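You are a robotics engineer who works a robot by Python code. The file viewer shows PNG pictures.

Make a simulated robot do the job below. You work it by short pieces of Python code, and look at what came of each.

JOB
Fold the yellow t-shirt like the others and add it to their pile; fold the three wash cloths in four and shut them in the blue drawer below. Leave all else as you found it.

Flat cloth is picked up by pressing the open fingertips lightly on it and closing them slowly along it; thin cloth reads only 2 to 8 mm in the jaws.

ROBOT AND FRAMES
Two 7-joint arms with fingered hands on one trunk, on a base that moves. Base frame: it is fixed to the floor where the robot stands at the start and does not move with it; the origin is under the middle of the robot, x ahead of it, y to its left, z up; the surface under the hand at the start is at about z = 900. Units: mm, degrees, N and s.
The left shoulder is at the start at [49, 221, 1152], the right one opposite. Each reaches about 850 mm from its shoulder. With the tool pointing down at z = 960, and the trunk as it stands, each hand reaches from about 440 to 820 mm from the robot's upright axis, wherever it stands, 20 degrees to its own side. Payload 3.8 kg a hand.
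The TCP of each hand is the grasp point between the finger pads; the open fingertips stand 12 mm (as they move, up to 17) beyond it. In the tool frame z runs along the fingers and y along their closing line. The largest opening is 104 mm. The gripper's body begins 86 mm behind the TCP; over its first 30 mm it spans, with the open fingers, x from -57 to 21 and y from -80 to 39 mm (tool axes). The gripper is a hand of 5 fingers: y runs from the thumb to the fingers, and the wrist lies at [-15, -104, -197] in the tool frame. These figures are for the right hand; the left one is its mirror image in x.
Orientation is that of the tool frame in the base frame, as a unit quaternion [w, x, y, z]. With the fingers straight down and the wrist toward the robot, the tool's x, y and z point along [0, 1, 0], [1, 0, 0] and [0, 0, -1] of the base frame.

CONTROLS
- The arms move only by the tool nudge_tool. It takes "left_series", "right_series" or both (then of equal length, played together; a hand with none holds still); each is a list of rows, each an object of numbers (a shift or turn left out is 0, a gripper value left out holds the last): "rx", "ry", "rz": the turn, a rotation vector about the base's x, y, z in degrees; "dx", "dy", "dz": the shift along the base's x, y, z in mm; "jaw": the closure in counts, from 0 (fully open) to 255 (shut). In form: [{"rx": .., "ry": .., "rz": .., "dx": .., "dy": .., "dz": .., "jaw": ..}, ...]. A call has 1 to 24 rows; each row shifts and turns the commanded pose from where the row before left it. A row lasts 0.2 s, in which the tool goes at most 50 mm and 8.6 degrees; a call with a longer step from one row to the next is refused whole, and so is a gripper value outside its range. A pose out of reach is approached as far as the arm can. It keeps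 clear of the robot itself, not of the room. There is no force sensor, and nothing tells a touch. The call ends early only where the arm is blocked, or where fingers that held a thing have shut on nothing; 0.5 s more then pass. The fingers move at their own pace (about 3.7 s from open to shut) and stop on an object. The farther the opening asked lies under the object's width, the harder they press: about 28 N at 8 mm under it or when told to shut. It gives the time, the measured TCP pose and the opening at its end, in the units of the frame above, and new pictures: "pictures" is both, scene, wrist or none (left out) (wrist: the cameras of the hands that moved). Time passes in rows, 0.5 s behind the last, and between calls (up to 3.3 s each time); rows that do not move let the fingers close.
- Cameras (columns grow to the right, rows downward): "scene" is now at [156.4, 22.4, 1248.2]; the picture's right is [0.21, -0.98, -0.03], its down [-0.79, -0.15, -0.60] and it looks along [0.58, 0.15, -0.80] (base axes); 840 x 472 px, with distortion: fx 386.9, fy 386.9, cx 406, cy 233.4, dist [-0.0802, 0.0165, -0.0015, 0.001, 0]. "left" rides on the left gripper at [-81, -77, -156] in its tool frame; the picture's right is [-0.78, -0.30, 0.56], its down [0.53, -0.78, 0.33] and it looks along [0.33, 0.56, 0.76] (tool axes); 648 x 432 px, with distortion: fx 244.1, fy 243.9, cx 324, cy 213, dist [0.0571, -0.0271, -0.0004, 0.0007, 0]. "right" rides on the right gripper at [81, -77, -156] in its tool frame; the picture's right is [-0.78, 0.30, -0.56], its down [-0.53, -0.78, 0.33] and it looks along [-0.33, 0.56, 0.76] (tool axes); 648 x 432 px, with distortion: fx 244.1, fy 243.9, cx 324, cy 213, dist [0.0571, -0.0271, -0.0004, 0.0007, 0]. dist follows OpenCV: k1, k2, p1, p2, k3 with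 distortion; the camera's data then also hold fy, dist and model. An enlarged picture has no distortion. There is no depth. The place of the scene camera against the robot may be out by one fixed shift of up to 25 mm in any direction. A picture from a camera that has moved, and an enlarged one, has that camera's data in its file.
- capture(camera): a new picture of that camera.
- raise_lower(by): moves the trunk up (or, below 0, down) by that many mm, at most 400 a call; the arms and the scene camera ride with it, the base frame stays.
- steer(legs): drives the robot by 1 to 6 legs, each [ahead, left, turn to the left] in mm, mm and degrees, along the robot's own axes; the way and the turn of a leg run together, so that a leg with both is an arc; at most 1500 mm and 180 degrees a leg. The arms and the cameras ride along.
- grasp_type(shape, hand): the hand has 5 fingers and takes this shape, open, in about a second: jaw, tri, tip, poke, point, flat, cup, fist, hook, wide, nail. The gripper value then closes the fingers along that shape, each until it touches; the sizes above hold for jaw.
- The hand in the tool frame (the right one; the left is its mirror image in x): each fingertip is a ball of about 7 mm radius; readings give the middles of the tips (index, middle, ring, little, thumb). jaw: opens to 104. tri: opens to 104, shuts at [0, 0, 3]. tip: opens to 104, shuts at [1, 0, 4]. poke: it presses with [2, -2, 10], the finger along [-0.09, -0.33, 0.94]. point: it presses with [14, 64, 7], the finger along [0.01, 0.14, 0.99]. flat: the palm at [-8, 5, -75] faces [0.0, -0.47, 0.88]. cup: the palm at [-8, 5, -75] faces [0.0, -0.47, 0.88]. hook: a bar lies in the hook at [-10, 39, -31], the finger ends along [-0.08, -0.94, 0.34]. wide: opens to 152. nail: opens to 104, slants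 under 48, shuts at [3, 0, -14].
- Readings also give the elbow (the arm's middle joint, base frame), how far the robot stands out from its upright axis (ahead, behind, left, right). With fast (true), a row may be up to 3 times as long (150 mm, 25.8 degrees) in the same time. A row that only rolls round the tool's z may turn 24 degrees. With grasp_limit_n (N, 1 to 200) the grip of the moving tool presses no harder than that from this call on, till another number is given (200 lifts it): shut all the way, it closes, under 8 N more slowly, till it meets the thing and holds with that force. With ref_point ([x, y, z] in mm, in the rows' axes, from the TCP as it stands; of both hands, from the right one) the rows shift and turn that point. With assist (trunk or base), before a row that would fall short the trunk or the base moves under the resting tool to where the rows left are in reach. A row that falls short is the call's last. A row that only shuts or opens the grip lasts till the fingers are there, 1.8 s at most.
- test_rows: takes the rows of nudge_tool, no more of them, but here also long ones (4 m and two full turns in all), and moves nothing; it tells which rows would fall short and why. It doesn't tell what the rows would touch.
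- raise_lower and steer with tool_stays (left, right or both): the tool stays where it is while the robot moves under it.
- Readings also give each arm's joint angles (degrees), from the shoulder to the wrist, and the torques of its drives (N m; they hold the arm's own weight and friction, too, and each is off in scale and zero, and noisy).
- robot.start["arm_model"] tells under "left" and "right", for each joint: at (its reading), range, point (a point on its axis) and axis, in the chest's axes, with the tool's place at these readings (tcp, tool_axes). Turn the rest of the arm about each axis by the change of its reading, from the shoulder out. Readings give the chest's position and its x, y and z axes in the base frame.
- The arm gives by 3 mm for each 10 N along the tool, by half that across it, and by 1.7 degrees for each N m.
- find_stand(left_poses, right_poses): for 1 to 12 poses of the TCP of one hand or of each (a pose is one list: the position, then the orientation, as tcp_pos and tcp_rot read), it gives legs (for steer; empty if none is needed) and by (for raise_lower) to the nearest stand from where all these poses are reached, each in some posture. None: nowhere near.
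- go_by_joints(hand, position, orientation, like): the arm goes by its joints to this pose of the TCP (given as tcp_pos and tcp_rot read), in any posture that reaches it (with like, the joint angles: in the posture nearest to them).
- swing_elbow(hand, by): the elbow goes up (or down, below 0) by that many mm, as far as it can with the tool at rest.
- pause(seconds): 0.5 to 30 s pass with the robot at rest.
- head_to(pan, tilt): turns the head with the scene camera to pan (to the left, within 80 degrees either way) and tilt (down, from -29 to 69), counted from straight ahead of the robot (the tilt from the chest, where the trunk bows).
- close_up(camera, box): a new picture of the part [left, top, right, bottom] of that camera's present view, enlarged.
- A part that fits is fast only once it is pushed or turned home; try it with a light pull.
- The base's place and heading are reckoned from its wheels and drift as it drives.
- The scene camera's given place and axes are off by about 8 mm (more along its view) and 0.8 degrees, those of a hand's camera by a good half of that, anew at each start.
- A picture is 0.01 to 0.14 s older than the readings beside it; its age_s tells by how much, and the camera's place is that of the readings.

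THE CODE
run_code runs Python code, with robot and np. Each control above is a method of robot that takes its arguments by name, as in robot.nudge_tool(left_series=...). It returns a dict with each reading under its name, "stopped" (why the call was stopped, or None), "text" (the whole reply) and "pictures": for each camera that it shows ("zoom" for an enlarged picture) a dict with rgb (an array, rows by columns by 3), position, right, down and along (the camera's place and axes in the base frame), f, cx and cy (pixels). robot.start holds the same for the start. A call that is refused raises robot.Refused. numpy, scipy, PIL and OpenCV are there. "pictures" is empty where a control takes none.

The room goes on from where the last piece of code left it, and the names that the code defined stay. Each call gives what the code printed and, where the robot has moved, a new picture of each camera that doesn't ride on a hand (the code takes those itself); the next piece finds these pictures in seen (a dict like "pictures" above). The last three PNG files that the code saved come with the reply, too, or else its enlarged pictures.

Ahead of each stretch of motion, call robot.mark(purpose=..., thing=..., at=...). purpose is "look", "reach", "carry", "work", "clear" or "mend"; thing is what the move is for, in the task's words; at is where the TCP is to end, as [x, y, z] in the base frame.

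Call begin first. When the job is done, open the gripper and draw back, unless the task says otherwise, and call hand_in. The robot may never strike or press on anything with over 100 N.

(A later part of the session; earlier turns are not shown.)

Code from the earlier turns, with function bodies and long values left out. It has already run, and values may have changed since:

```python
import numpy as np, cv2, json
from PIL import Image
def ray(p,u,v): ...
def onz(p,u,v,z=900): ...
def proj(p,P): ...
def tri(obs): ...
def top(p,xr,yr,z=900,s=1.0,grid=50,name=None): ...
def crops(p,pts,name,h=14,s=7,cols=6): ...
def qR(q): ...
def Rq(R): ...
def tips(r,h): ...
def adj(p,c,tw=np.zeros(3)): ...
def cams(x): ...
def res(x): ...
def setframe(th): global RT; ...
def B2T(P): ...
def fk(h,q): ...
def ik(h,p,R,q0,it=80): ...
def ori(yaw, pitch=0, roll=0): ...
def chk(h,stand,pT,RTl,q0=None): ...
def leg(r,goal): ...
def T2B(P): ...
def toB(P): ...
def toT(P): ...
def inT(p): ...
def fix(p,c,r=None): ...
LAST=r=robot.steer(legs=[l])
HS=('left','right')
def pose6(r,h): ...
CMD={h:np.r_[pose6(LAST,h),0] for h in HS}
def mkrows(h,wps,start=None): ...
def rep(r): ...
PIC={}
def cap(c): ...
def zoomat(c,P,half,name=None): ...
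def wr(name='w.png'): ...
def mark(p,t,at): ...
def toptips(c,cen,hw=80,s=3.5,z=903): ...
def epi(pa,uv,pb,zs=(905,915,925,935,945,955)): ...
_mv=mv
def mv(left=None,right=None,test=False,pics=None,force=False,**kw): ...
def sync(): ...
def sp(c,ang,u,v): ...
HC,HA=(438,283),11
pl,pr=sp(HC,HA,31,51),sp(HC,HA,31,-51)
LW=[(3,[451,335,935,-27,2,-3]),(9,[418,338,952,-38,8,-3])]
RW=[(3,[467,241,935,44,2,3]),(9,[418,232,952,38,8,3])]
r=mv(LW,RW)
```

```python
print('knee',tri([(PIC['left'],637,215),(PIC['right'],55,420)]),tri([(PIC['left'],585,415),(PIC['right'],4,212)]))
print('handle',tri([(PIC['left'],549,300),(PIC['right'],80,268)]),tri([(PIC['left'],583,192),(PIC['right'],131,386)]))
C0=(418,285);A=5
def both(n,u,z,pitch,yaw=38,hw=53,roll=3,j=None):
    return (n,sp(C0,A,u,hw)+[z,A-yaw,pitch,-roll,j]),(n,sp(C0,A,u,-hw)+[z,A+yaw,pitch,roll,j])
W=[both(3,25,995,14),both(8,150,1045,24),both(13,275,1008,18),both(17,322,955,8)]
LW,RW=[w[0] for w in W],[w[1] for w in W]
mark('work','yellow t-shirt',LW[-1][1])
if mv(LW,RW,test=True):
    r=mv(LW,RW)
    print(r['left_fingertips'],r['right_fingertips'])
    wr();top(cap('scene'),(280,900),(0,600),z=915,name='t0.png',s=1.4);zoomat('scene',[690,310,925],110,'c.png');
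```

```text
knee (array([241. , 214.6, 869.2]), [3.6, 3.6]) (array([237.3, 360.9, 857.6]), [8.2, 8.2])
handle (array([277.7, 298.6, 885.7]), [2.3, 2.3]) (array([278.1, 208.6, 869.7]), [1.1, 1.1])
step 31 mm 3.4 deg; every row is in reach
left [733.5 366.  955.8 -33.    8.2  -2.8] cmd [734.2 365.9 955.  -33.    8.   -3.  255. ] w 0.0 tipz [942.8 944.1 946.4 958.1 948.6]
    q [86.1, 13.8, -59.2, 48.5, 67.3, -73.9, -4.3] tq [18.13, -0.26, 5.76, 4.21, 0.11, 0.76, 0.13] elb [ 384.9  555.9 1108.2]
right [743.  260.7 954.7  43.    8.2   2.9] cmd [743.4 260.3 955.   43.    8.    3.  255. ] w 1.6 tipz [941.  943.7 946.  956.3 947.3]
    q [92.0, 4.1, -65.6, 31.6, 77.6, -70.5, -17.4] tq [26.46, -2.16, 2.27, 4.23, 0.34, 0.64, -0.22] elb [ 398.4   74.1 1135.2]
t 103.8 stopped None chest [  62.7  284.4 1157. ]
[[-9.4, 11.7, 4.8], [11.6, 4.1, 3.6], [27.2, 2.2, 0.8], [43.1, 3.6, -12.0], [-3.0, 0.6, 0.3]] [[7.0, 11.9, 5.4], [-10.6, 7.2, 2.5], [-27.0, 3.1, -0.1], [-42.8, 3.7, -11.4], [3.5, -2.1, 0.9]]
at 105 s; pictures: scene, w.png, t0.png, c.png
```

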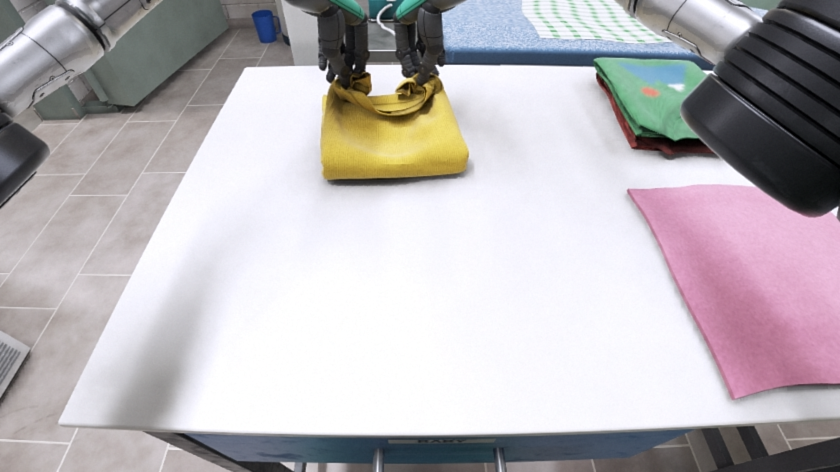

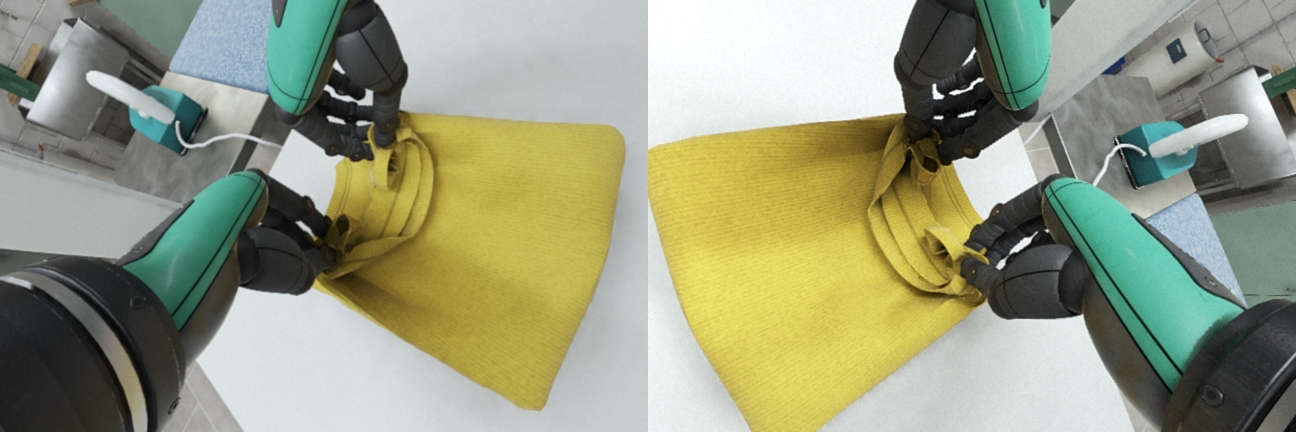

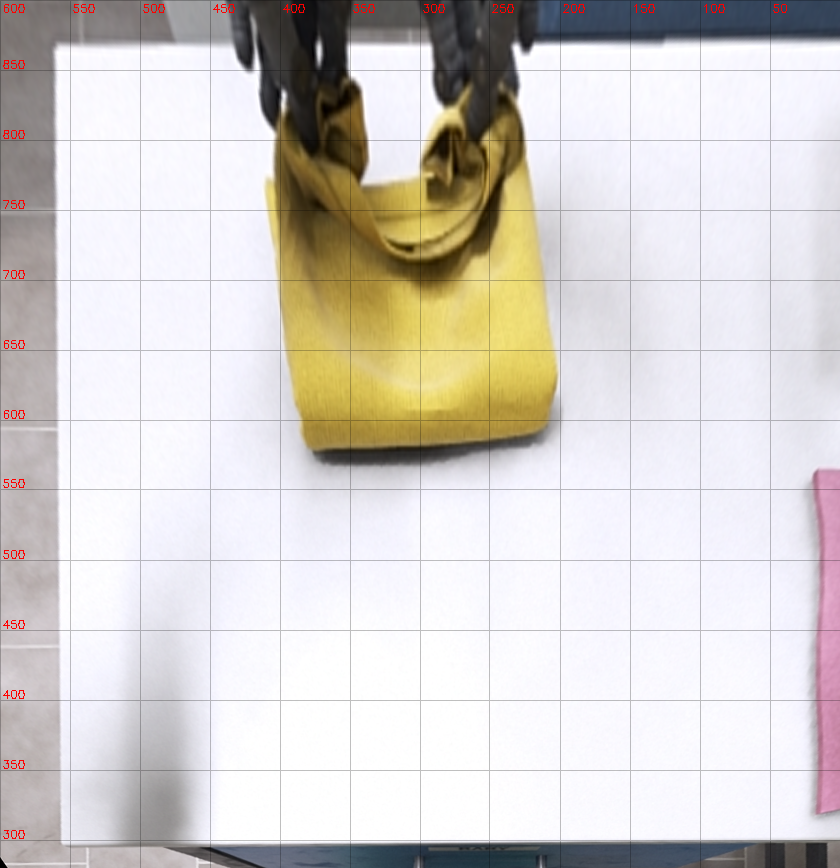

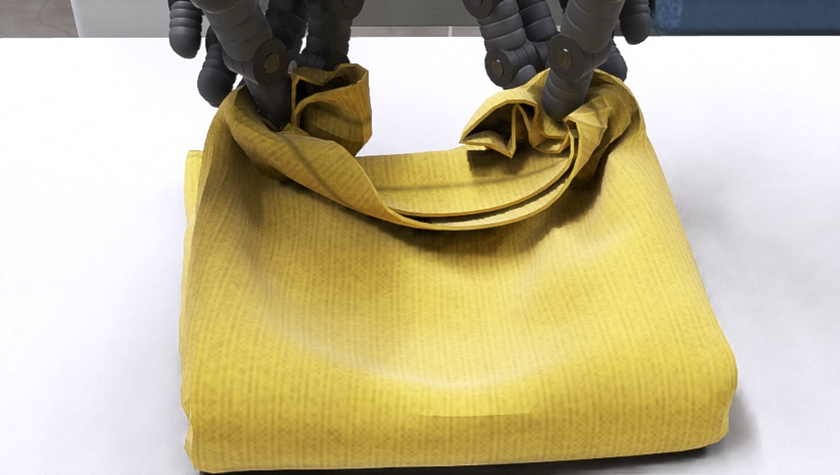

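```python
W=[both(3,330,953,3,j=205),both(6,346,957,-4,j=170),both(9,352,990,-8,hw=58,j=160),both(17,200,1030,-5,hw=85,j=130)]
LW,RW=[w[0] for w in W],[w[1] for w in W]
mark('clear','yellow t-shirt',LW[-1][1])
r=mv(LW,RW)
wr();top(cap('scene'),(280,900),(0,600),z=915,name='t0.png',s=1.4);zoomat('scene',[690,310,925],110,'c.png');
```

```text
left [ 609.6  387.6 1030.4  -32.9   -4.9   -2.8] cmd [ 609.8  387.1 1030.   -33.    -5.    -3.   130. ] w 49.1 tipz [1022.6 1021.5 1023.1 1036.8 1017.7]
    q [75.3, 42.9, -51.2, 104.2, 67.5, -75.1, 19.0] tq [14.42, 0.24, 8.08, 2.1, -0.01, 0.85, 0.03] elb [ 315.5  691.6 1081. ]
right [ 623.7  217.9 1030.1   43.2   -5.2    2.8] cmd [ 624.6  217.8 1030.    43.    -5.     3.   130. ] w 50.2 tipz [1022.7 1021.3 1024.2 1035.8 1017.5]
    q [85.3, 42.8, -63.4, 97.4, 78.7, -66.9, 10.1] tq [20.27, -2.27, 5.81, 1.77, 0.21, 0.68, -0.35] elb [ 337.2 -111.1 1113.9]
t 108.7 stopped None chest [  62.8  284.4 1156.8]
at 109 s; pictures: scene, w.png, t0.png, c.png
```

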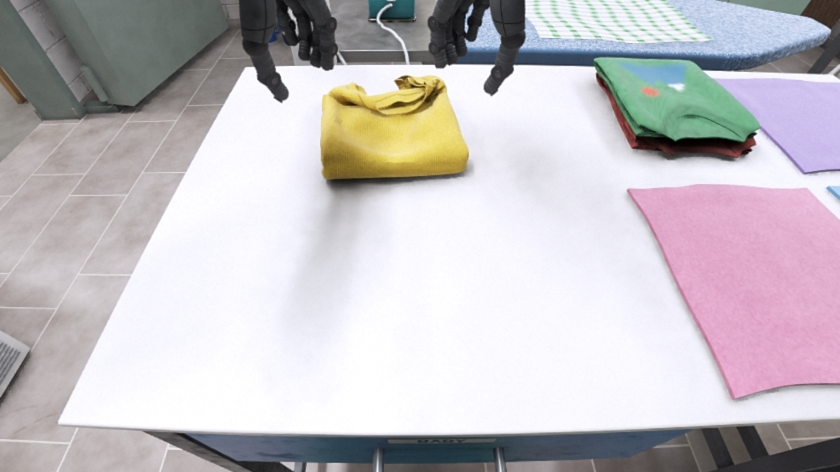

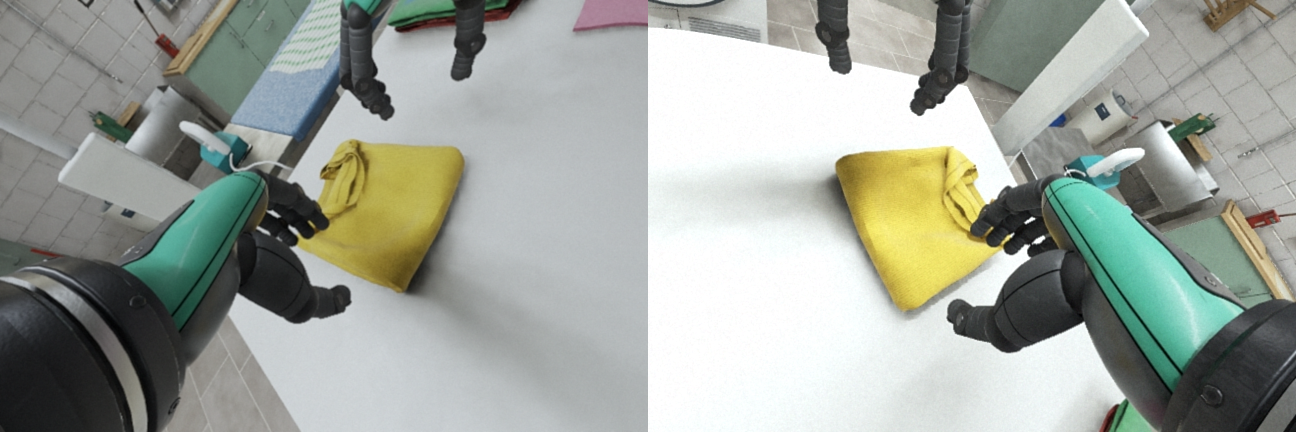

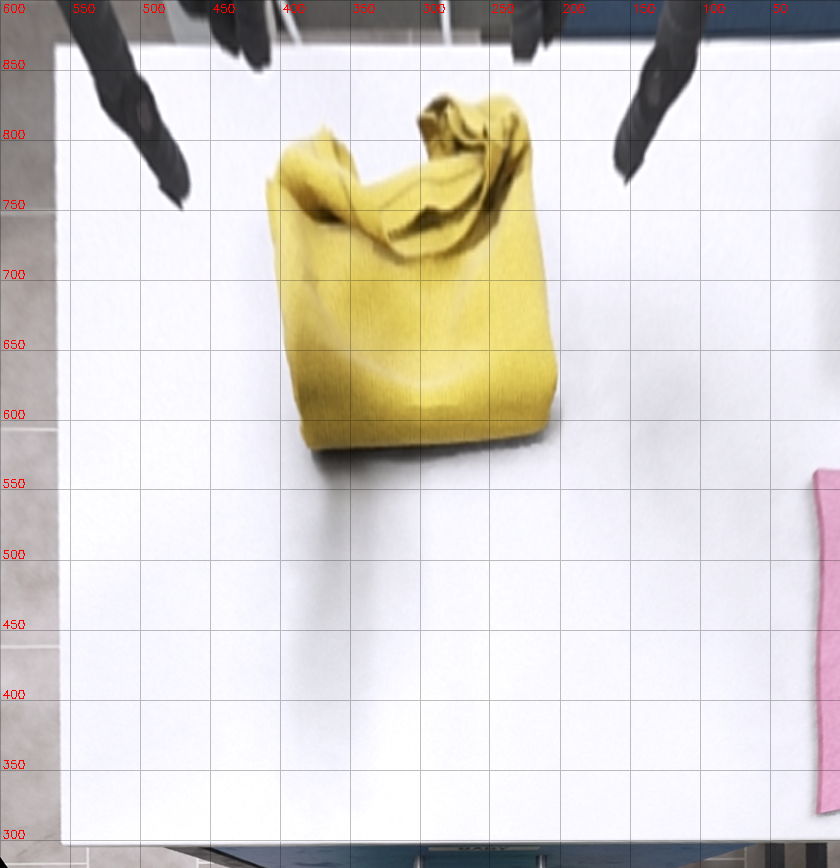

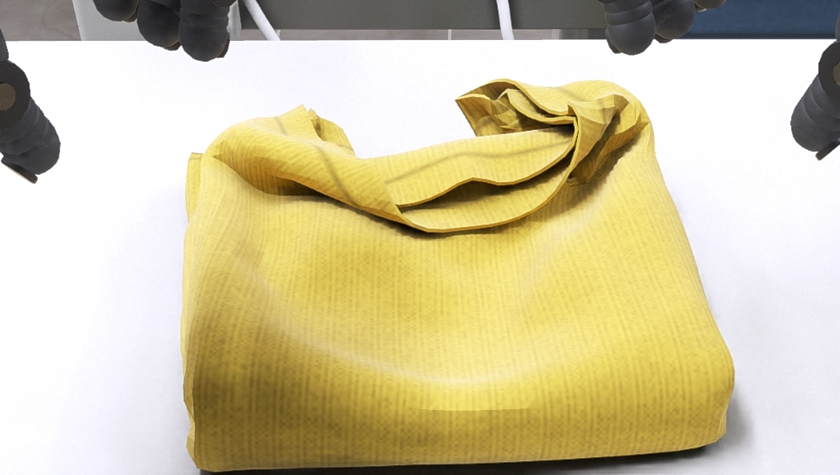

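```python
ZA=zoomat('right',[720,305,925],85,'a.png');ZB=zoomat('left',[720,300,925],85,'b.png');ZC=zoomat('scene',[690,310,925],110)
for uv in [(440,231),(400,206),(475,181),(575,122),(457,100),(303,106),(440,160),(440,300),(440,400),(440,455)]:
    print(uv)
    for z in (915,925,935,945,955):
        P=onz(ZC,*uv,z);print('   ',P,'right',proj(ZA,P).round(),'left',proj(ZB,P).round())
```

```text
(440, 231)
    [714.8 305.9 915. ] right [299. 232.] left [342. 249.]
    [699.3 305.1 925. ] right [279. 229.] left [361. 248.]
    [683.8 304.2 935. ] right [256. 226.] left [383. 246.]
    [668.3 303.4 945. ] right [231. 222.] left [406. 243.]
    [652.8 302.6 955. ] right [202. 218.] left [433. 241.]
(400, 206)
    [732.  322.1 915. ] right [319. 187.] left [289. 271.]
    [716.  320.7 925. ] right [299. 183.] left [307. 269.]
    [699.9 319.4 935. ] right [278. 179.] left [326. 267.]
    [683.9 318.  945. ] right [254. 175.] left [348. 266.]
    [667.8 316.7 955. ] right [227. 170.] left [373. 264.]
(475, 181)
    [750. 293. 915.] right [383. 246.] left [297. 198.]
    [733.4 292.6 925. ] right [366. 244.] left [314. 195.]
    [716.8 292.2 935. ] right [346. 241.] left [333. 192.]
    [700.2 291.8 945. ] right [324. 238.] left [354. 189.]
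    [683.5 291.4 955. ] right [299. 235.] left [378. 185.]
(575, 122)
    [795.5 251.8 915. ] right [505. 316.] left [276.  95.]
    [777.4 252.7 925. ] right [490. 315.] left [291.  91.]
    [759.4 253.6 935. ] right [474. 313.] left [308.  86.]
    [741.3 254.5 945. ] right [456. 312.] left [327.  81.]
    [723.2 255.4 955. ] right [436. 311.] left [348.  76.]
(457, 100)
    [813.6 301.7 915. ] right [482. 203.] left [191. 177.]
    [794.9 301.  925. ] right [468. 200.] left [204. 174.]
    [776.3 300.3 935. ] right [453. 197.] left [220. 171.]
    [757.6 299.6 945. ] right [435. 193.] left [237. 168.]
    [738.9 298.9 955. ] right [416. 189.] left [255. 164.]
(303, 106)
    [808.5 367.2 915. ] right [413.  76.] left [118. 301.]
    [790.  364.4 925. ] right [398.  71.] left [131. 300.]
    [771.5 361.6 935. ] right [381.  65.] left [146. 299.]
    [753.  358.8 945. ] right [363.  59.] left [161. 298.]
    [734.5 356.  955. ] right [342.  53.] left [179. 297.]
(440, 160)
    [765.6 307.5 915. ] right [397. 207.] left [253. 216.]
    [748.5 306.6 925. ] right [381. 204.] left [269. 214.]
    [731.4 305.7 935. ] right [362. 201.] left [287. 211.]
    [714.3 304.8 945. ] right [341. 197.] left [306. 209.]
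    [697.2 304.  955. ] right [318. 193.] left [328. 206.]
(440, 300)
    [670.6 304.5 915. ] right [197. 257.] left [435. 284.]
    [656.5 303.7 925. ] right [172. 255.] left [458. 283.]
    [642.4 302.9 935. ] right [145. 252.] left [483. 281.]
    [628.4 302.1 945. ] right [114. 249.] left [512. 279.]
    [614.3 301.4 955. ] right [ 79. 245.] left [544. 278.]
(440, 400)
    [614.1 302.7 915. ] right [ 35. 298.] left [582. 339.]
    [601.8 302.  925. ] right [  3. 296.] left [611. 338.]
    [589.6 301.3 935. ] right [-33. 294.] left [644. 338.]
    [577.3 300.5 945. ] right [-73. 291.] left [680. 338.]
    [565.1 299.8 955. ] right [-120.  288.] left [722. 337.]
(440, 455)
    [586.2 301.8 915. ] right [-62. 322.] left [669. 371.]
    [574.9 301.1 925. ] right [-98. 320.] left [703. 372.]
    [563.5 300.4 935. ] right [-140.  319.] left [740. 372.]
    [552.1 299.7 945. ] right [-187.  317.] left [782. 373.]
    [540.8 299.  955. ] right [-241.  315.] left [831. 373.]
at 109 s; pictures: a.png, b.png
```

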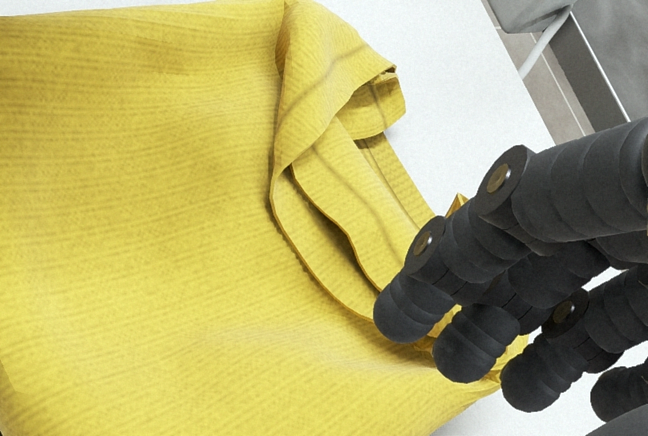

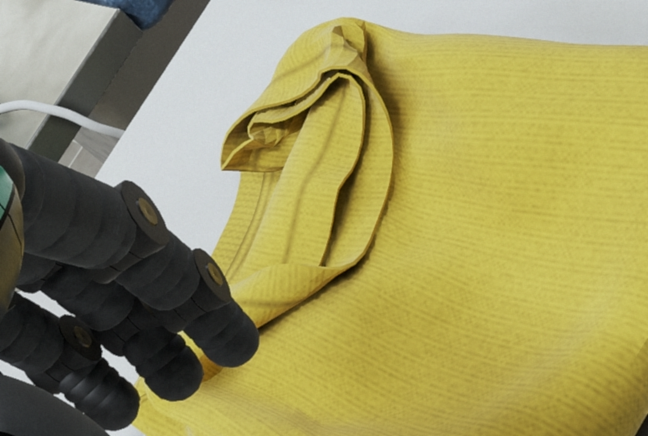

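```python
def tcp_for(tipT,o,local): return list(np.array(tipT,float)-ori(*o)@np.array(local,float))+list(o)
TH60=(0,-37,3)
o=(38,-30,0)
RW=[(6,tcp_for((660,275,985),(41,-18,2),TH60)+[108]),(12,tcp_for((666,296,927),o,TH60)+[108])]
LW=[(7,[603,385,965,-68,-15,0,240]),(9,[601,376,945,-74,-18,0,255]),(12,[600,370,921,-75,-20,0,255])]
mark('work','yellow t-shirt',RW[-1][1])
print(RW)
r=mv(LW,RW)
print(r['right_fingertips'],toT(tips(r,'right')))
zoomat('right',[700,300,925],90,'a.png');zoomat('left',[690,300,925],100,'b.png');
```

```text
[(6, [np.float64(685.9270045166137), np.float64(297.3992743178173), np.float64(999.2850602669594), 41, -18, 2, 108]), (12, [np.float64(690.0681651195033), np.float64(314.8041114642583), np.float64(948.0980762113533), 38, -30, 0, 108])]
left [599.7 369.7 921.8 -74.9 -20.1  -0. ] cmd [600. 370. 921. -75. -20.   0. 255.] w 0.0 tipz [911.9 910.8 915.1 926.6 912.3]
    q [56.3, 41.3, -45.1, 90.3, 99.7, -61.0, -48.7] tq [12.62, 2.61, 7.2, 4.52, 0.64, 0.79, 0.14] elb [ 284.4  685.9 1014.1]
right [689.9 315.2 948.3  37.9 -29.7  -0.1] cmd [690.1 314.8 948.1  38.  -30.    0.  108. ] w 59.1 tipz [955.3 955.9 959.2 971.  920.8]
    q [68.4, 32.1, -66.0, 93.2, 38.0, -35.5, 30.0] tq [21.32, -2.26, 5.32, 4.39, 0.01, 0.79, -0.26] elb [ 341.3  -64.4 1035.1]
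t 111.6 stopped None chest [  62.4  284.5 1157.6]
[[7.2, 36.4, 4.6], [-10.4, 36.5, 4.0], [-27.3, 36.5, 0.3], [-42.3, 38.8, -12.0], [0.3, -38.1, 1.9]] [[712.2 341.7 962.3]
 [722.8 327.7 962.9]
 [731.8 313.2 966.2]
 [737.7 298.9 978. ]
 [664.3 295.7 927.8]]
at 112 s; pictures: scene, a.png, b.png
```

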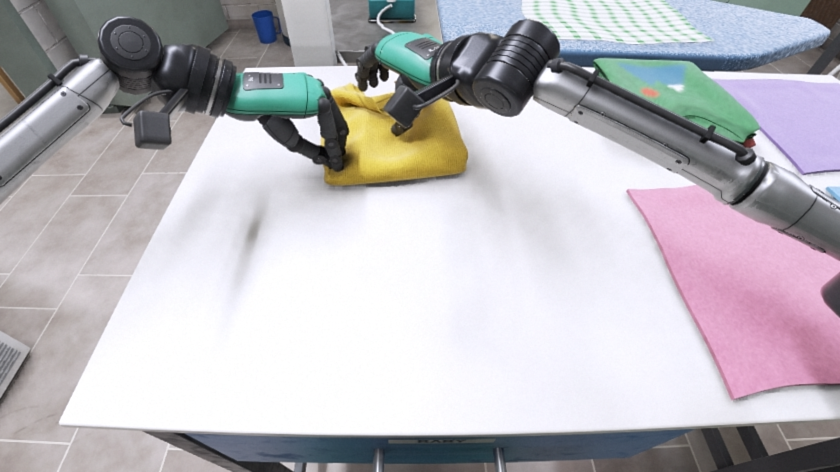

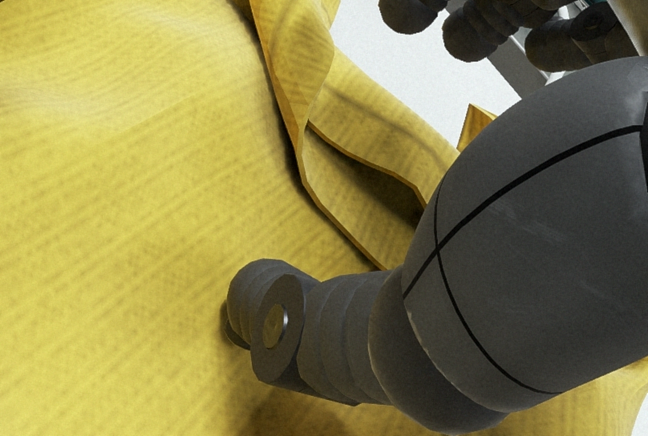

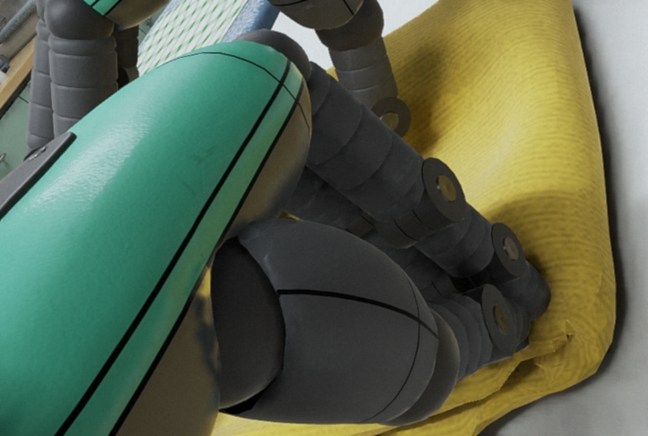

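```python
o=(38,-30,0)
RW=[(4,tcp_for((700,297,925),o,TH60)),(8,tcp_for((735,298,937),o,TH60)),(13,tcp_for((778,298,937),o,TH60))]
LW=[(1,[600,370,920])]
r=mv(LW,RW)
zoomat('right',[760,300,925],120,'a.png');zoomat('scene',[720,310,925],90,'c.png');wr()
```

```text
left [599.8 369.9 920.8 -74.9 -20.1  -0. ] cmd [600. 370. 920. -75. -20.   0. 255.] w 0.0 tipz [910.1 910.7 914.1 925.6 912.8]
    q [56.3, 41.3, -45.1, 90.3, 99.7, -61.0, -48.7] tq [12.84, 2.36, 7.05, 4.1, 0.58, 0.69, 0.12] elb [ 284.4  686.  1013. ]
right [801.6 317.1 958.8  38.1 -30.   -0.3] cmd [802.1 316.8 958.1  38.  -30.    0.  108. ] w 59.1 tipz [966.  966.6 969.9 981.8 931.1]
    q [80.8, 16.6, -71.2, 56.3, 69.8, -25.0, -1.2] tq [25.02, -2.28, 4.75, 4.32, 0.16, 1.11, -0.29] elb [ 384.4   11.6 1077.2]
t 115.4 stopped None chest [  62.6  284.4 1157. ]
at 116 s; pictures: scene, a.png, c.png, w.png
```

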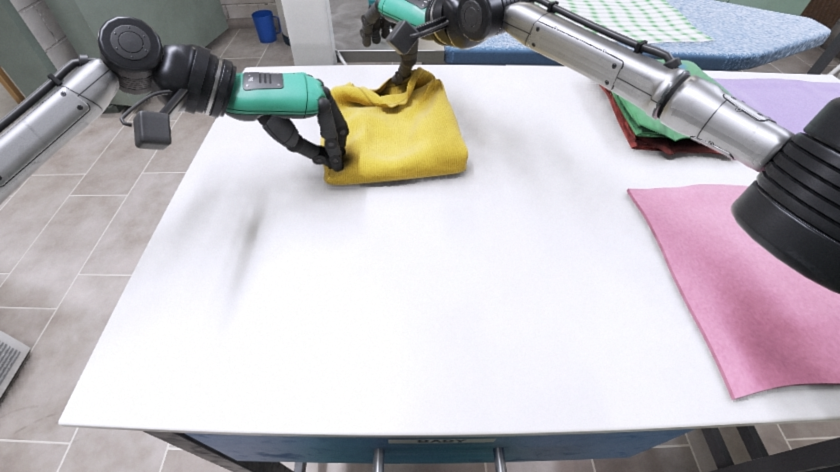

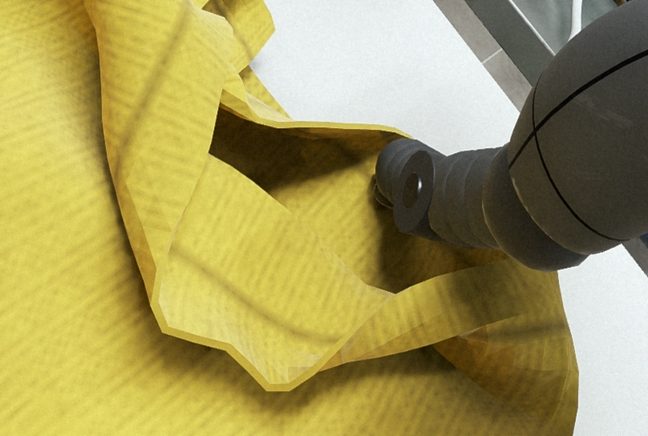

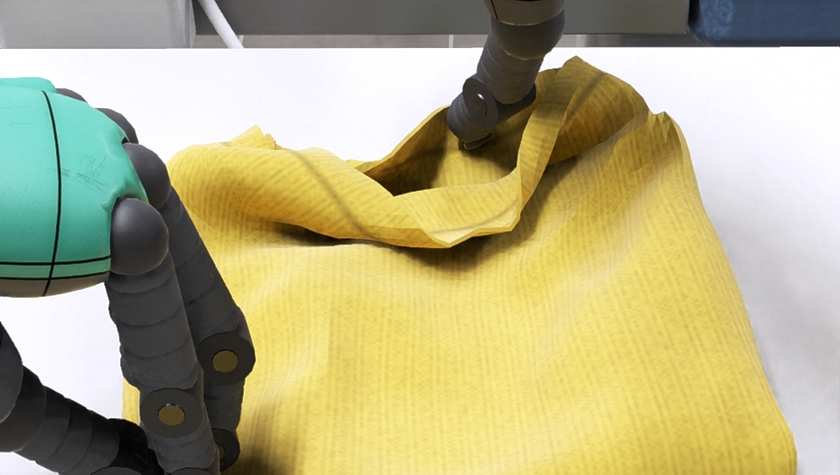

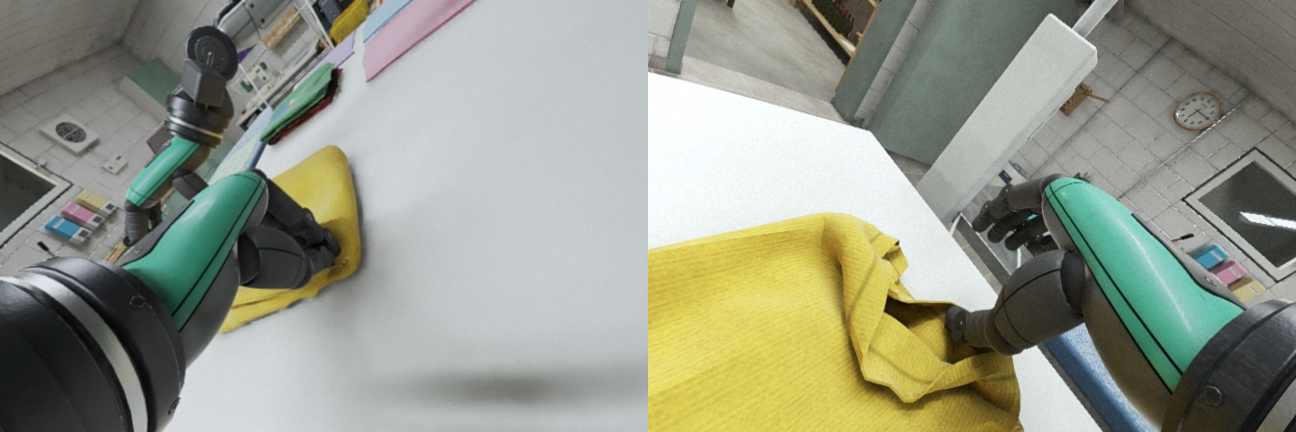

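```python
ZA=zoomat('right',[760,300,925],120);ZC=zoomat('scene',[720,310,925],90)
for uv in [(283,388),(163,333),(228,343),(330,364),(395,294),(210,152),(255,395),(120,330)]:
    print(uv,[(z,onz(ZA,*uv,z)[:2].round(),proj(ZC,onz(ZA,*uv,z)).round()) for z in (920,930,940,950)])
```

```text
(283, 388) [(920, array([735., 281.]), array([520., 232.])), (930, array([728., 282.]), array([515., 215.])), (940, array([721., 283.]), array([511., 198.])), (950, array([714., 285.]), array([506., 180.]))]
(163, 333) [(920, array([720., 303.]), array([450., 258.])), (930, array([714., 302.]), array([449., 239.])), (940, array([709., 302.]), array([449., 220.])), (950, array([703., 302.]), array([448., 200.]))]
(228, 343) [(920, array([730., 294.]), array([479., 241.])), (930, array([723., 294.]), array([476., 224.])), (940, array([717., 295.]), array([474., 206.])), (950, array([710., 295.]), array([472., 187.]))]
(330, 364) [(920, array([746., 277.]), array([531., 213.])), (930, array([739., 279.]), array([526., 197.])), (940, array([731., 280.]), array([521., 181.])), (950, array([723., 282.]), array([515., 164.]))]
(395, 294) [(920, array([771., 277.]), array([532., 172.])), (930, array([761., 278.]), array([527., 159.])), (940, array([752., 280.]), array([522., 146.])), (950, array([742., 282.]), array([517., 132.]))]
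(210, 152) [(920, array([748., 328.]), array([374., 210.])), (930, array([740., 326.]), array([378., 194.])), (940, array([732., 324.]), array([381., 178.])), (950, array([724., 321.]), array([385., 162.]))]
(255, 395) [(920, array([730., 284.]), array([511., 242.])), (930, array([723., 285.]), array([507., 224.])), (940, array([716., 286.]), array([503., 206.])), (950, array([710., 287.]), array([499., 187.]))]
(120, 330) [(920, array([714., 308.]), array([433., 269.])), (930, array([709., 307.]), array([434., 250.])), (940, array([703., 306.]), array([434., 230.])), (950, array([698., 306.]), array([434., 209.]))]
at 116 s; pictures: 271_zoom.png, 273_zoom.png
```

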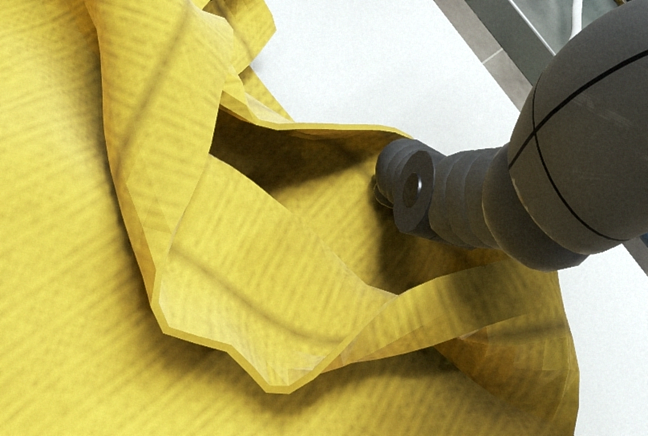

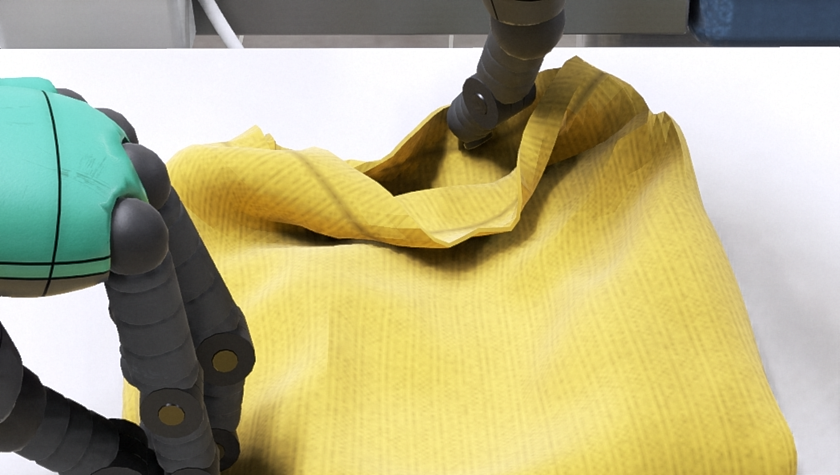

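```python
RW=[(3,tcp_for((765,298,965),o,TH60)),(7,tcp_for((700,300,955),o,TH60)),(10,tcp_for((690,301,921),o,TH60)),(16,tcp_for((745,301,921),o,TH60)),(21,tcp_for((792,301,922),o,TH60))]
r=mv(right=RW)
zoomat('right',[760,300,925],120,'a.png');zoomat('scene',[720,310,925],90,'c.png');
```

```text
left [599.8 369.9 920.9 -74.9 -20.1  -0. ] cmd [600. 370. 920. -75. -20.   0. 255.] w 0.0 tipz [910.2 910.8 914.2 925.7 912.9]
    q [56.3, 41.3, -45.1, 90.3, 99.7, -61.0, -48.7] tq [12.92, 2.21, 7.26, 3.64, 0.59, 0.67, 0.06] elb [ 284.4  686.  1013. ]
right [815.9 320.  943.8  38.1 -30.   -0.3] cmd [816.1 319.8 943.1  38.  -30.    0.  108. ] w 59.1 tipz [951.  951.6 954.9 966.8 916.1]
    q [81.8, 12.6, -73.5, 47.7, 79.6, -22.1, -10.8] tq [25.4, -2.75, 3.89, 3.64, 0.26, 1.1, -0.31] elb [ 388.    32.7 1080.2]
t 120.9 stopped None chest [  62.6  284.4 1157. ]
at 121 s; pictures: scene, a.png, c.png
```

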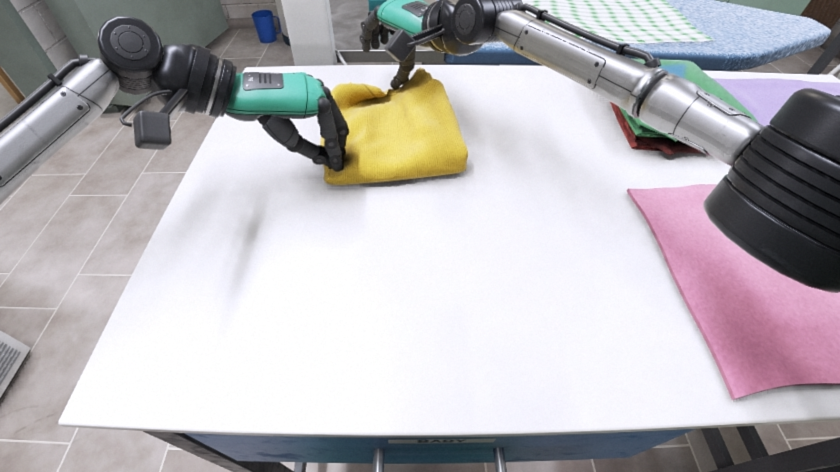

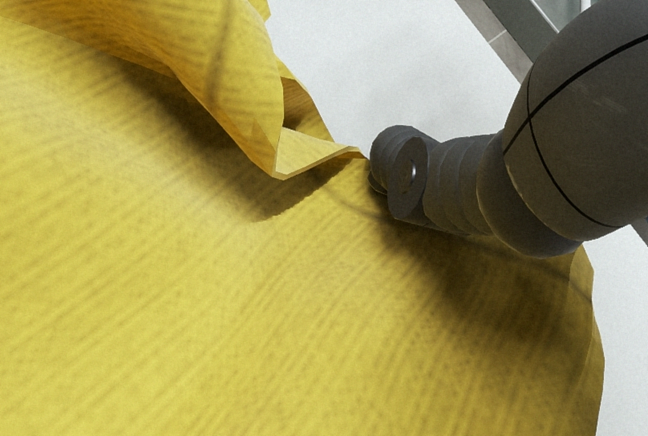

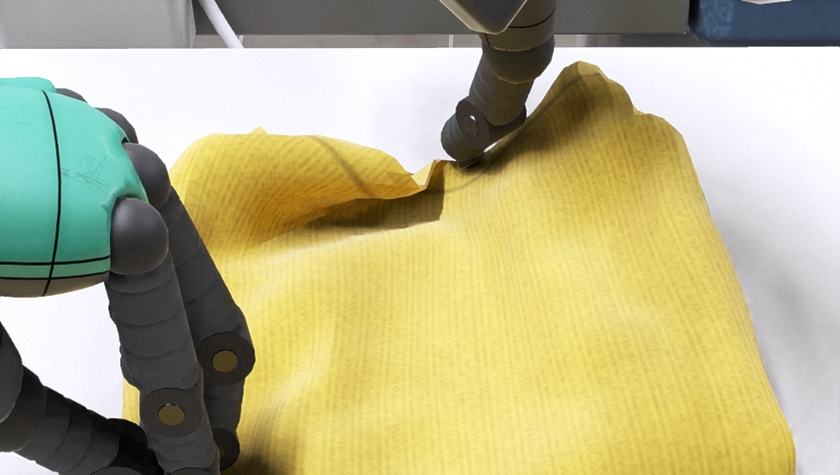

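```python
o2=(42,-30,0)
RW=[(3,tcp_for((772,306,958),o,TH60)),(6,tcp_for((725,322,950),o2,TH60)),(9,tcp_for((716,330,922),o2,TH60)),(17,tcp_for((782,352,925),o2,TH60))]
if mv(right=RW,test=True):
    r=mv(right=RW)
    zoomat('right',[760,330,925],120,'a.png');zoomat('scene',[720,310,925],90,'c.png');
```

```text
step 21 mm 1.9 deg; every row is in reach
left [599.8 369.9 920.8 -74.9 -20.1  -0. ] cmd [600. 370. 920. -75. -20.   0. 255.] w 0.0 tipz [910.1 910.7 914.1 925.6 912.8]
    q [56.3, 41.3, -45.1, 90.3, 99.7, -61.0, -48.7] tq [12.85, 2.25, 7.18, 3.95, 0.63, 0.68, 0.08] elb [ 284.4  686.  1013. ]
right [804.6 373.6 946.1  42.  -29.8  -0.2] cmd [804.7 372.4 946.1  42.  -30.    0.  108. ] w 59.1 tipz [953.2 953.8 957.1 968.9 918.5]
    q [83.6, 5.7, -75.6, 42.1, 85.9, -21.9, -16.5] tq [25.27, -2.57, 3.37, 3.8, 0.26, 1.04, -0.21] elb [ 391.5   67.4 1086.9]
t 124.6 stopped None chest [  62.7  284.6 1156.9]
at 125 s; pictures: scene, a.png, c.png
```

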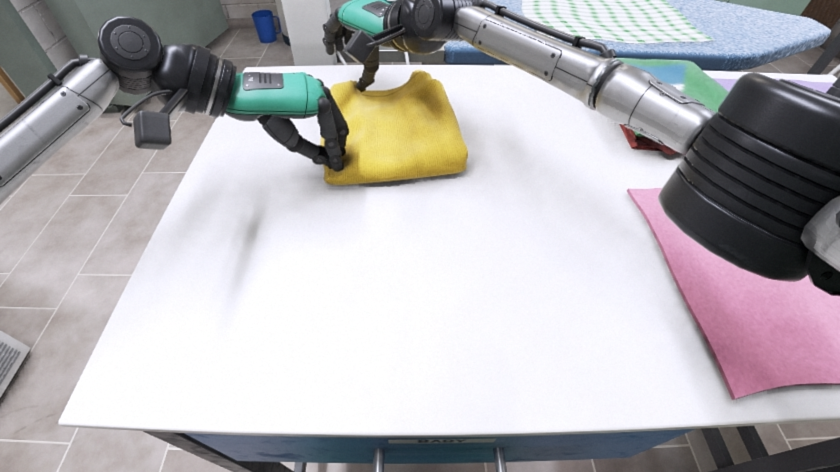

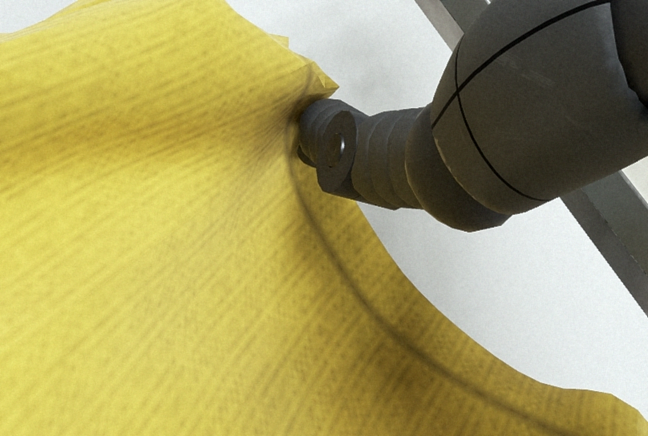

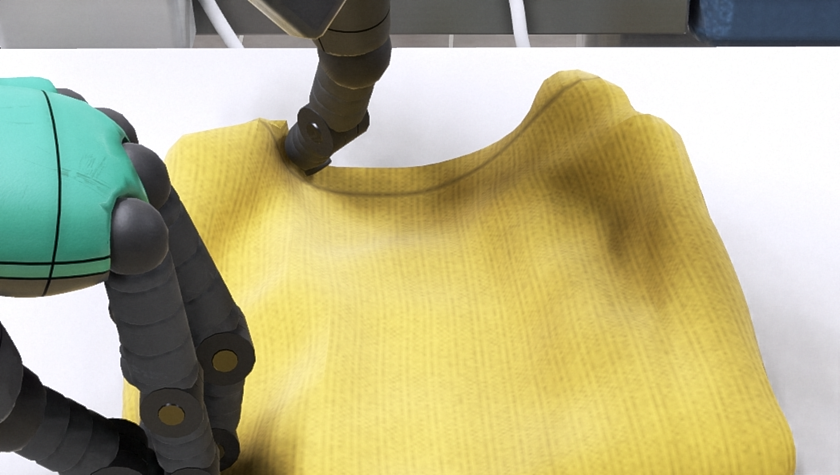

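```python
mark('work','yellow t-shirt',[748,240,928])
RW=[(3,[795,355,985,42,-25,0]),(10,[750,245,975,38,3,0]),(14,[748,241,928,38,4,0]),(15,[])]
r=mv(right=RW)
zoomat('scene',[720,310,925],90,'a.png')
mark('reach','yellow t-shirt',[600,296,935])
RW=[(4,[735,245,975,36,0,0]),(14,[585,295,985,15,-25,0,85])]
LW=[(4,[598,385,965,-72,-18,0]),(14,[530,520,1020,-45,-5,0])]
r=mv(LW,RW)
zoomat('scene',[690,310,925],110,'c.png');top(cap('scene'),(280,900),(0,600),z=915,name='t0.png',s=1.4);
```

```text
left [599.2 370.  920.8 -74.9 -20.1  -0. ] cmd [600. 370. 920. -75. -20.   0. 255.] w 0.0 tipz [910.1 910.7 914.1 925.6 912.8]
    q [56.2, 41.4, -45.1, 90.5, 99.7, -61.0, -48.7] tq [13.17, 2.28, 7.19, 4.11, 0.59, 0.58, 0.07] elb [ 284.4  686.  1013. ]
right [748.  241.5 928.6  38.1   4.2  -0.1] cmd [748. 241. 928.  38.   4.   0. 108.] w 59.1 tipz [914.3 915.  918.7 930.8 922.5]
    q [93.7, 15.1, -84.8, 47.4, 87.5, -57.7, -6.2] tq [24.61, -1.74, 3.64, 1.78, 0.19, 0.62, -0.23] elb [ 394.6   21.1 1134. ]
t 127.9 stopped None chest [  62.6  284.4 1156.8]
left [ 529.4  521.  1020.5  -45.1   -4.9    0.1] cmd [ 530.  520. 1020.  -45.   -5.    0.  255.] w 0.0 tipz [1009.9 1010.1 1014.1 1026.4 1011.2]
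    q [60.2, 73.7, -38.2, 116.9, 93.3, -66.4, -8.0] tq [9.45, 4.26, 8.07, 0.75, 0.24, 0.91, 0.08] elb [ 188.3  782.5 1108.8]
right [585.1 296.  985.7  15.  -24.8  -0.1] cmd [585. 295. 985.  15. -25.   0.  85.] w 68.3 tipz [ 991.8  991.9  995.6 1007.7  958. ]
    q [93.9, 37.7, -91.4, 121.3, 24.5, -71.4, 81.5] tq [17.61, -2.31, 5.72, 1.0, -0.5, 0.2, -0.32] elb [ 355.9  -87.6 1133. ]
t 131.3 stopped None chest [  63.1  284.8 1156.2]
at 131 s; pictures: scene, a.png, c.png, t0.png
```

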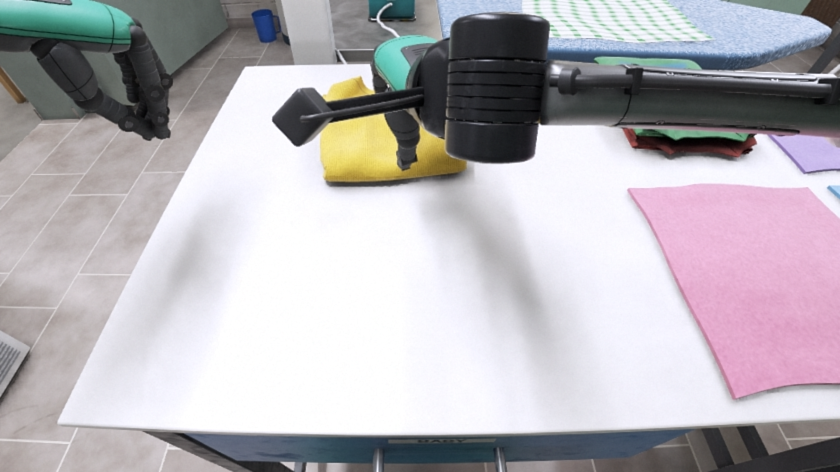

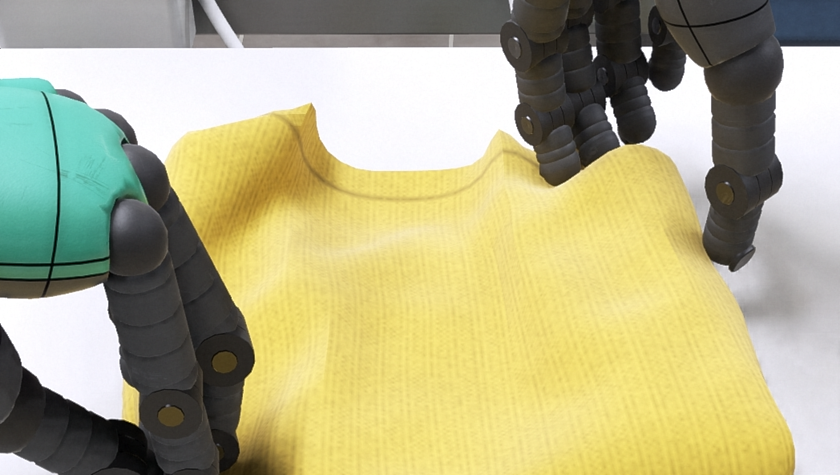

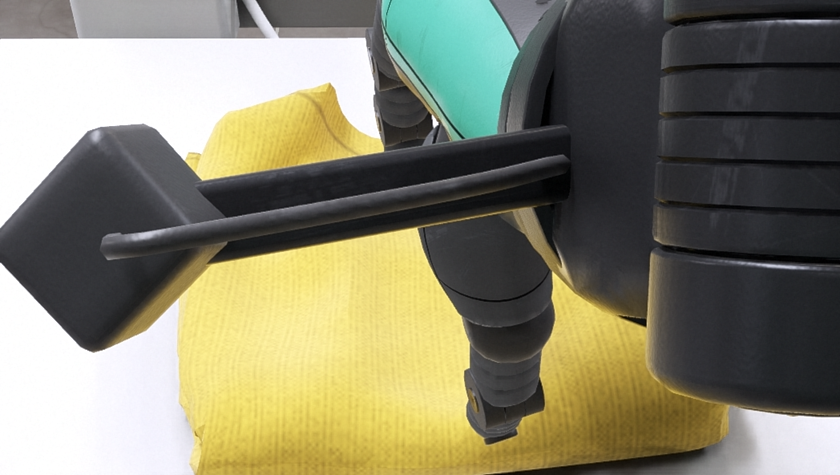

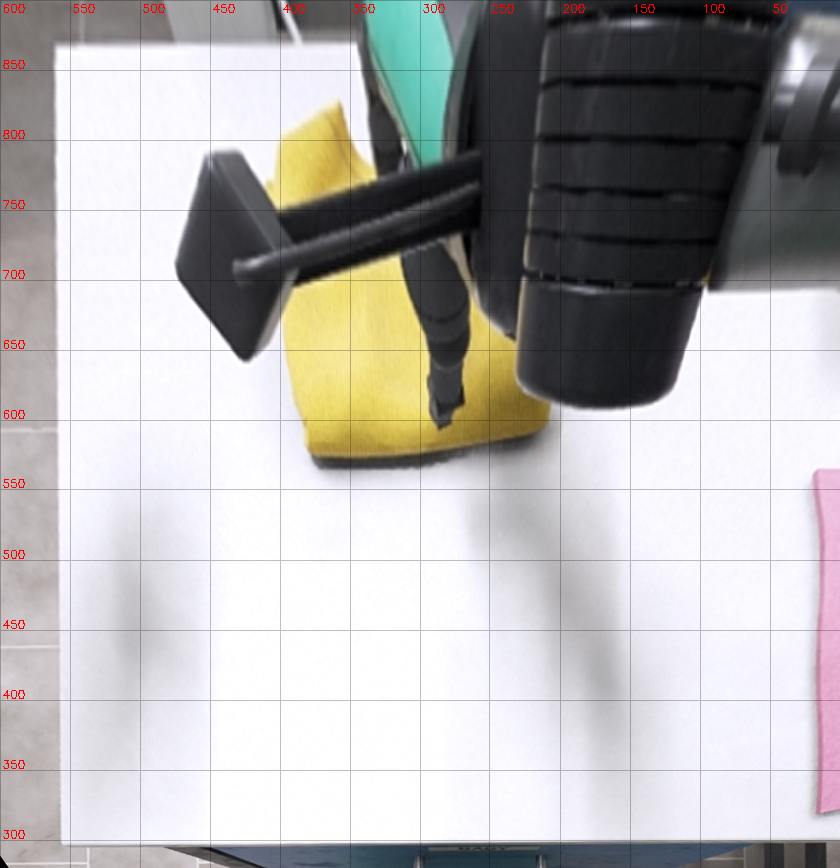

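```python
zoomat('left',[690,300,920],130,'a.png');zoomat('right',[660,300,920],170,'b.png');
Image.fromarray(np.hstack([toptips('left',(690,305),hw=150,s=2.2,z=915),toptips('right',(660,305),hw=150,s=2.2,z=915)])).save('c.png')
```

```text
at 131 s; pictures: a.png, b.png, c.png
```

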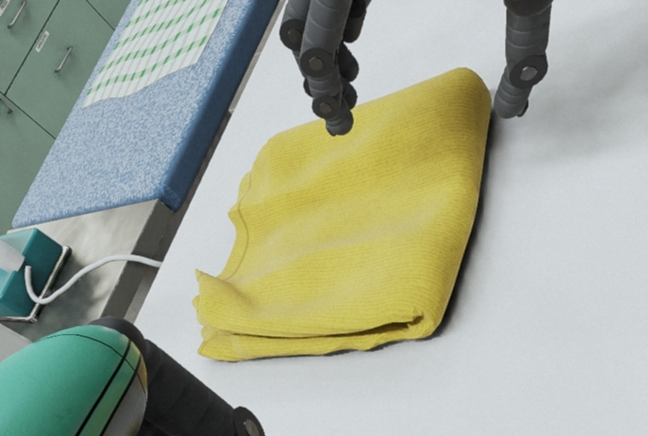

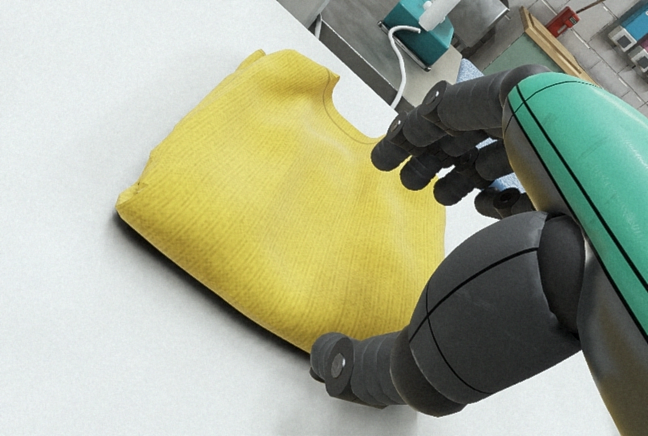

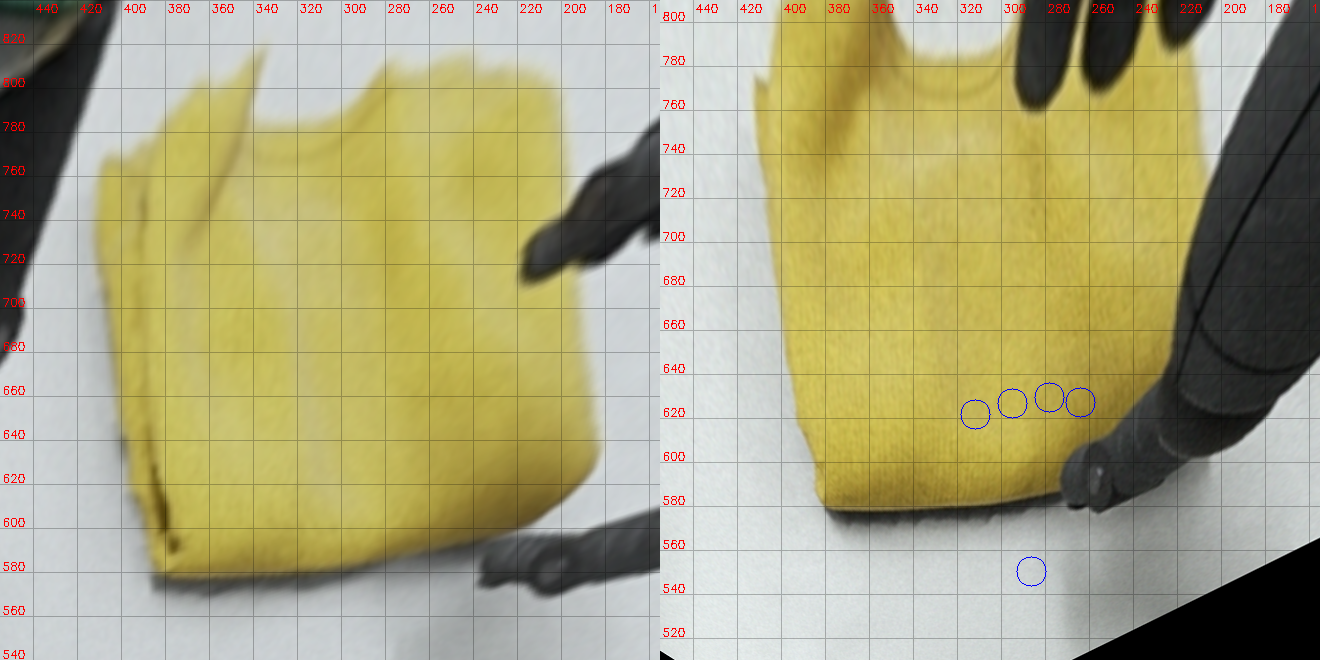

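```python
RW=[(7,[587,299,924.5,7,-15,0,85]),(8,[]),(18,[613,302,918,7,-15,0,222]),(19,[616,302.5,917.5,7,-15,0,255]),(22,[])]
r=mv(right=RW)
print(r['right_fingertips'])
zoomat('left',[640,300,920],110,'a.png');zoomat('right',[620,300,920],110,'b.png');
```

```text
left [ 529.2  520.7 1020.4  -45.    -4.9    0. ] cmd [ 530.  520. 1020.  -45.   -5.    0.  255.] w 0.0 tipz [1010.6 1010.  1013.9 1026.2 1011.8]
    q [60.1, 73.6, -38.3, 116.8, 93.2, -66.3, -8.1] tq [9.44, 4.98, 8.15, 1.02, 0.25, 0.91, 0.17] elb [ 188.3  782.5 1108.8]
right [616.7 302.9 918.8   7.2 -14.8  -0.4] cmd [616.  302.5 917.5   7.  -15.    0.  255. ] w 0.0 tipz [908.8 908.5 911.5 923.9 904.8]
    q [89.4, 28.3, -92.4, 105.7, 29.9, -73.3, 81.3] tq [18.11, -2.39, 4.55, 1.94, -0.19, 0.01, -0.21] elb [ 375.4  -44.6 1111.2]
t 136.5 stopped None chest [  62.6  284.8 1156.7]
[[7.0, 4.6, 4.3], [-12.6, 3.9, 4.5], [-27.2, 0.0, 0.5], [-41.9, 1.9, -11.7], [0.3, -9.8, 4.6]]
at 137 s; pictures: scene, a.png, b.png
```

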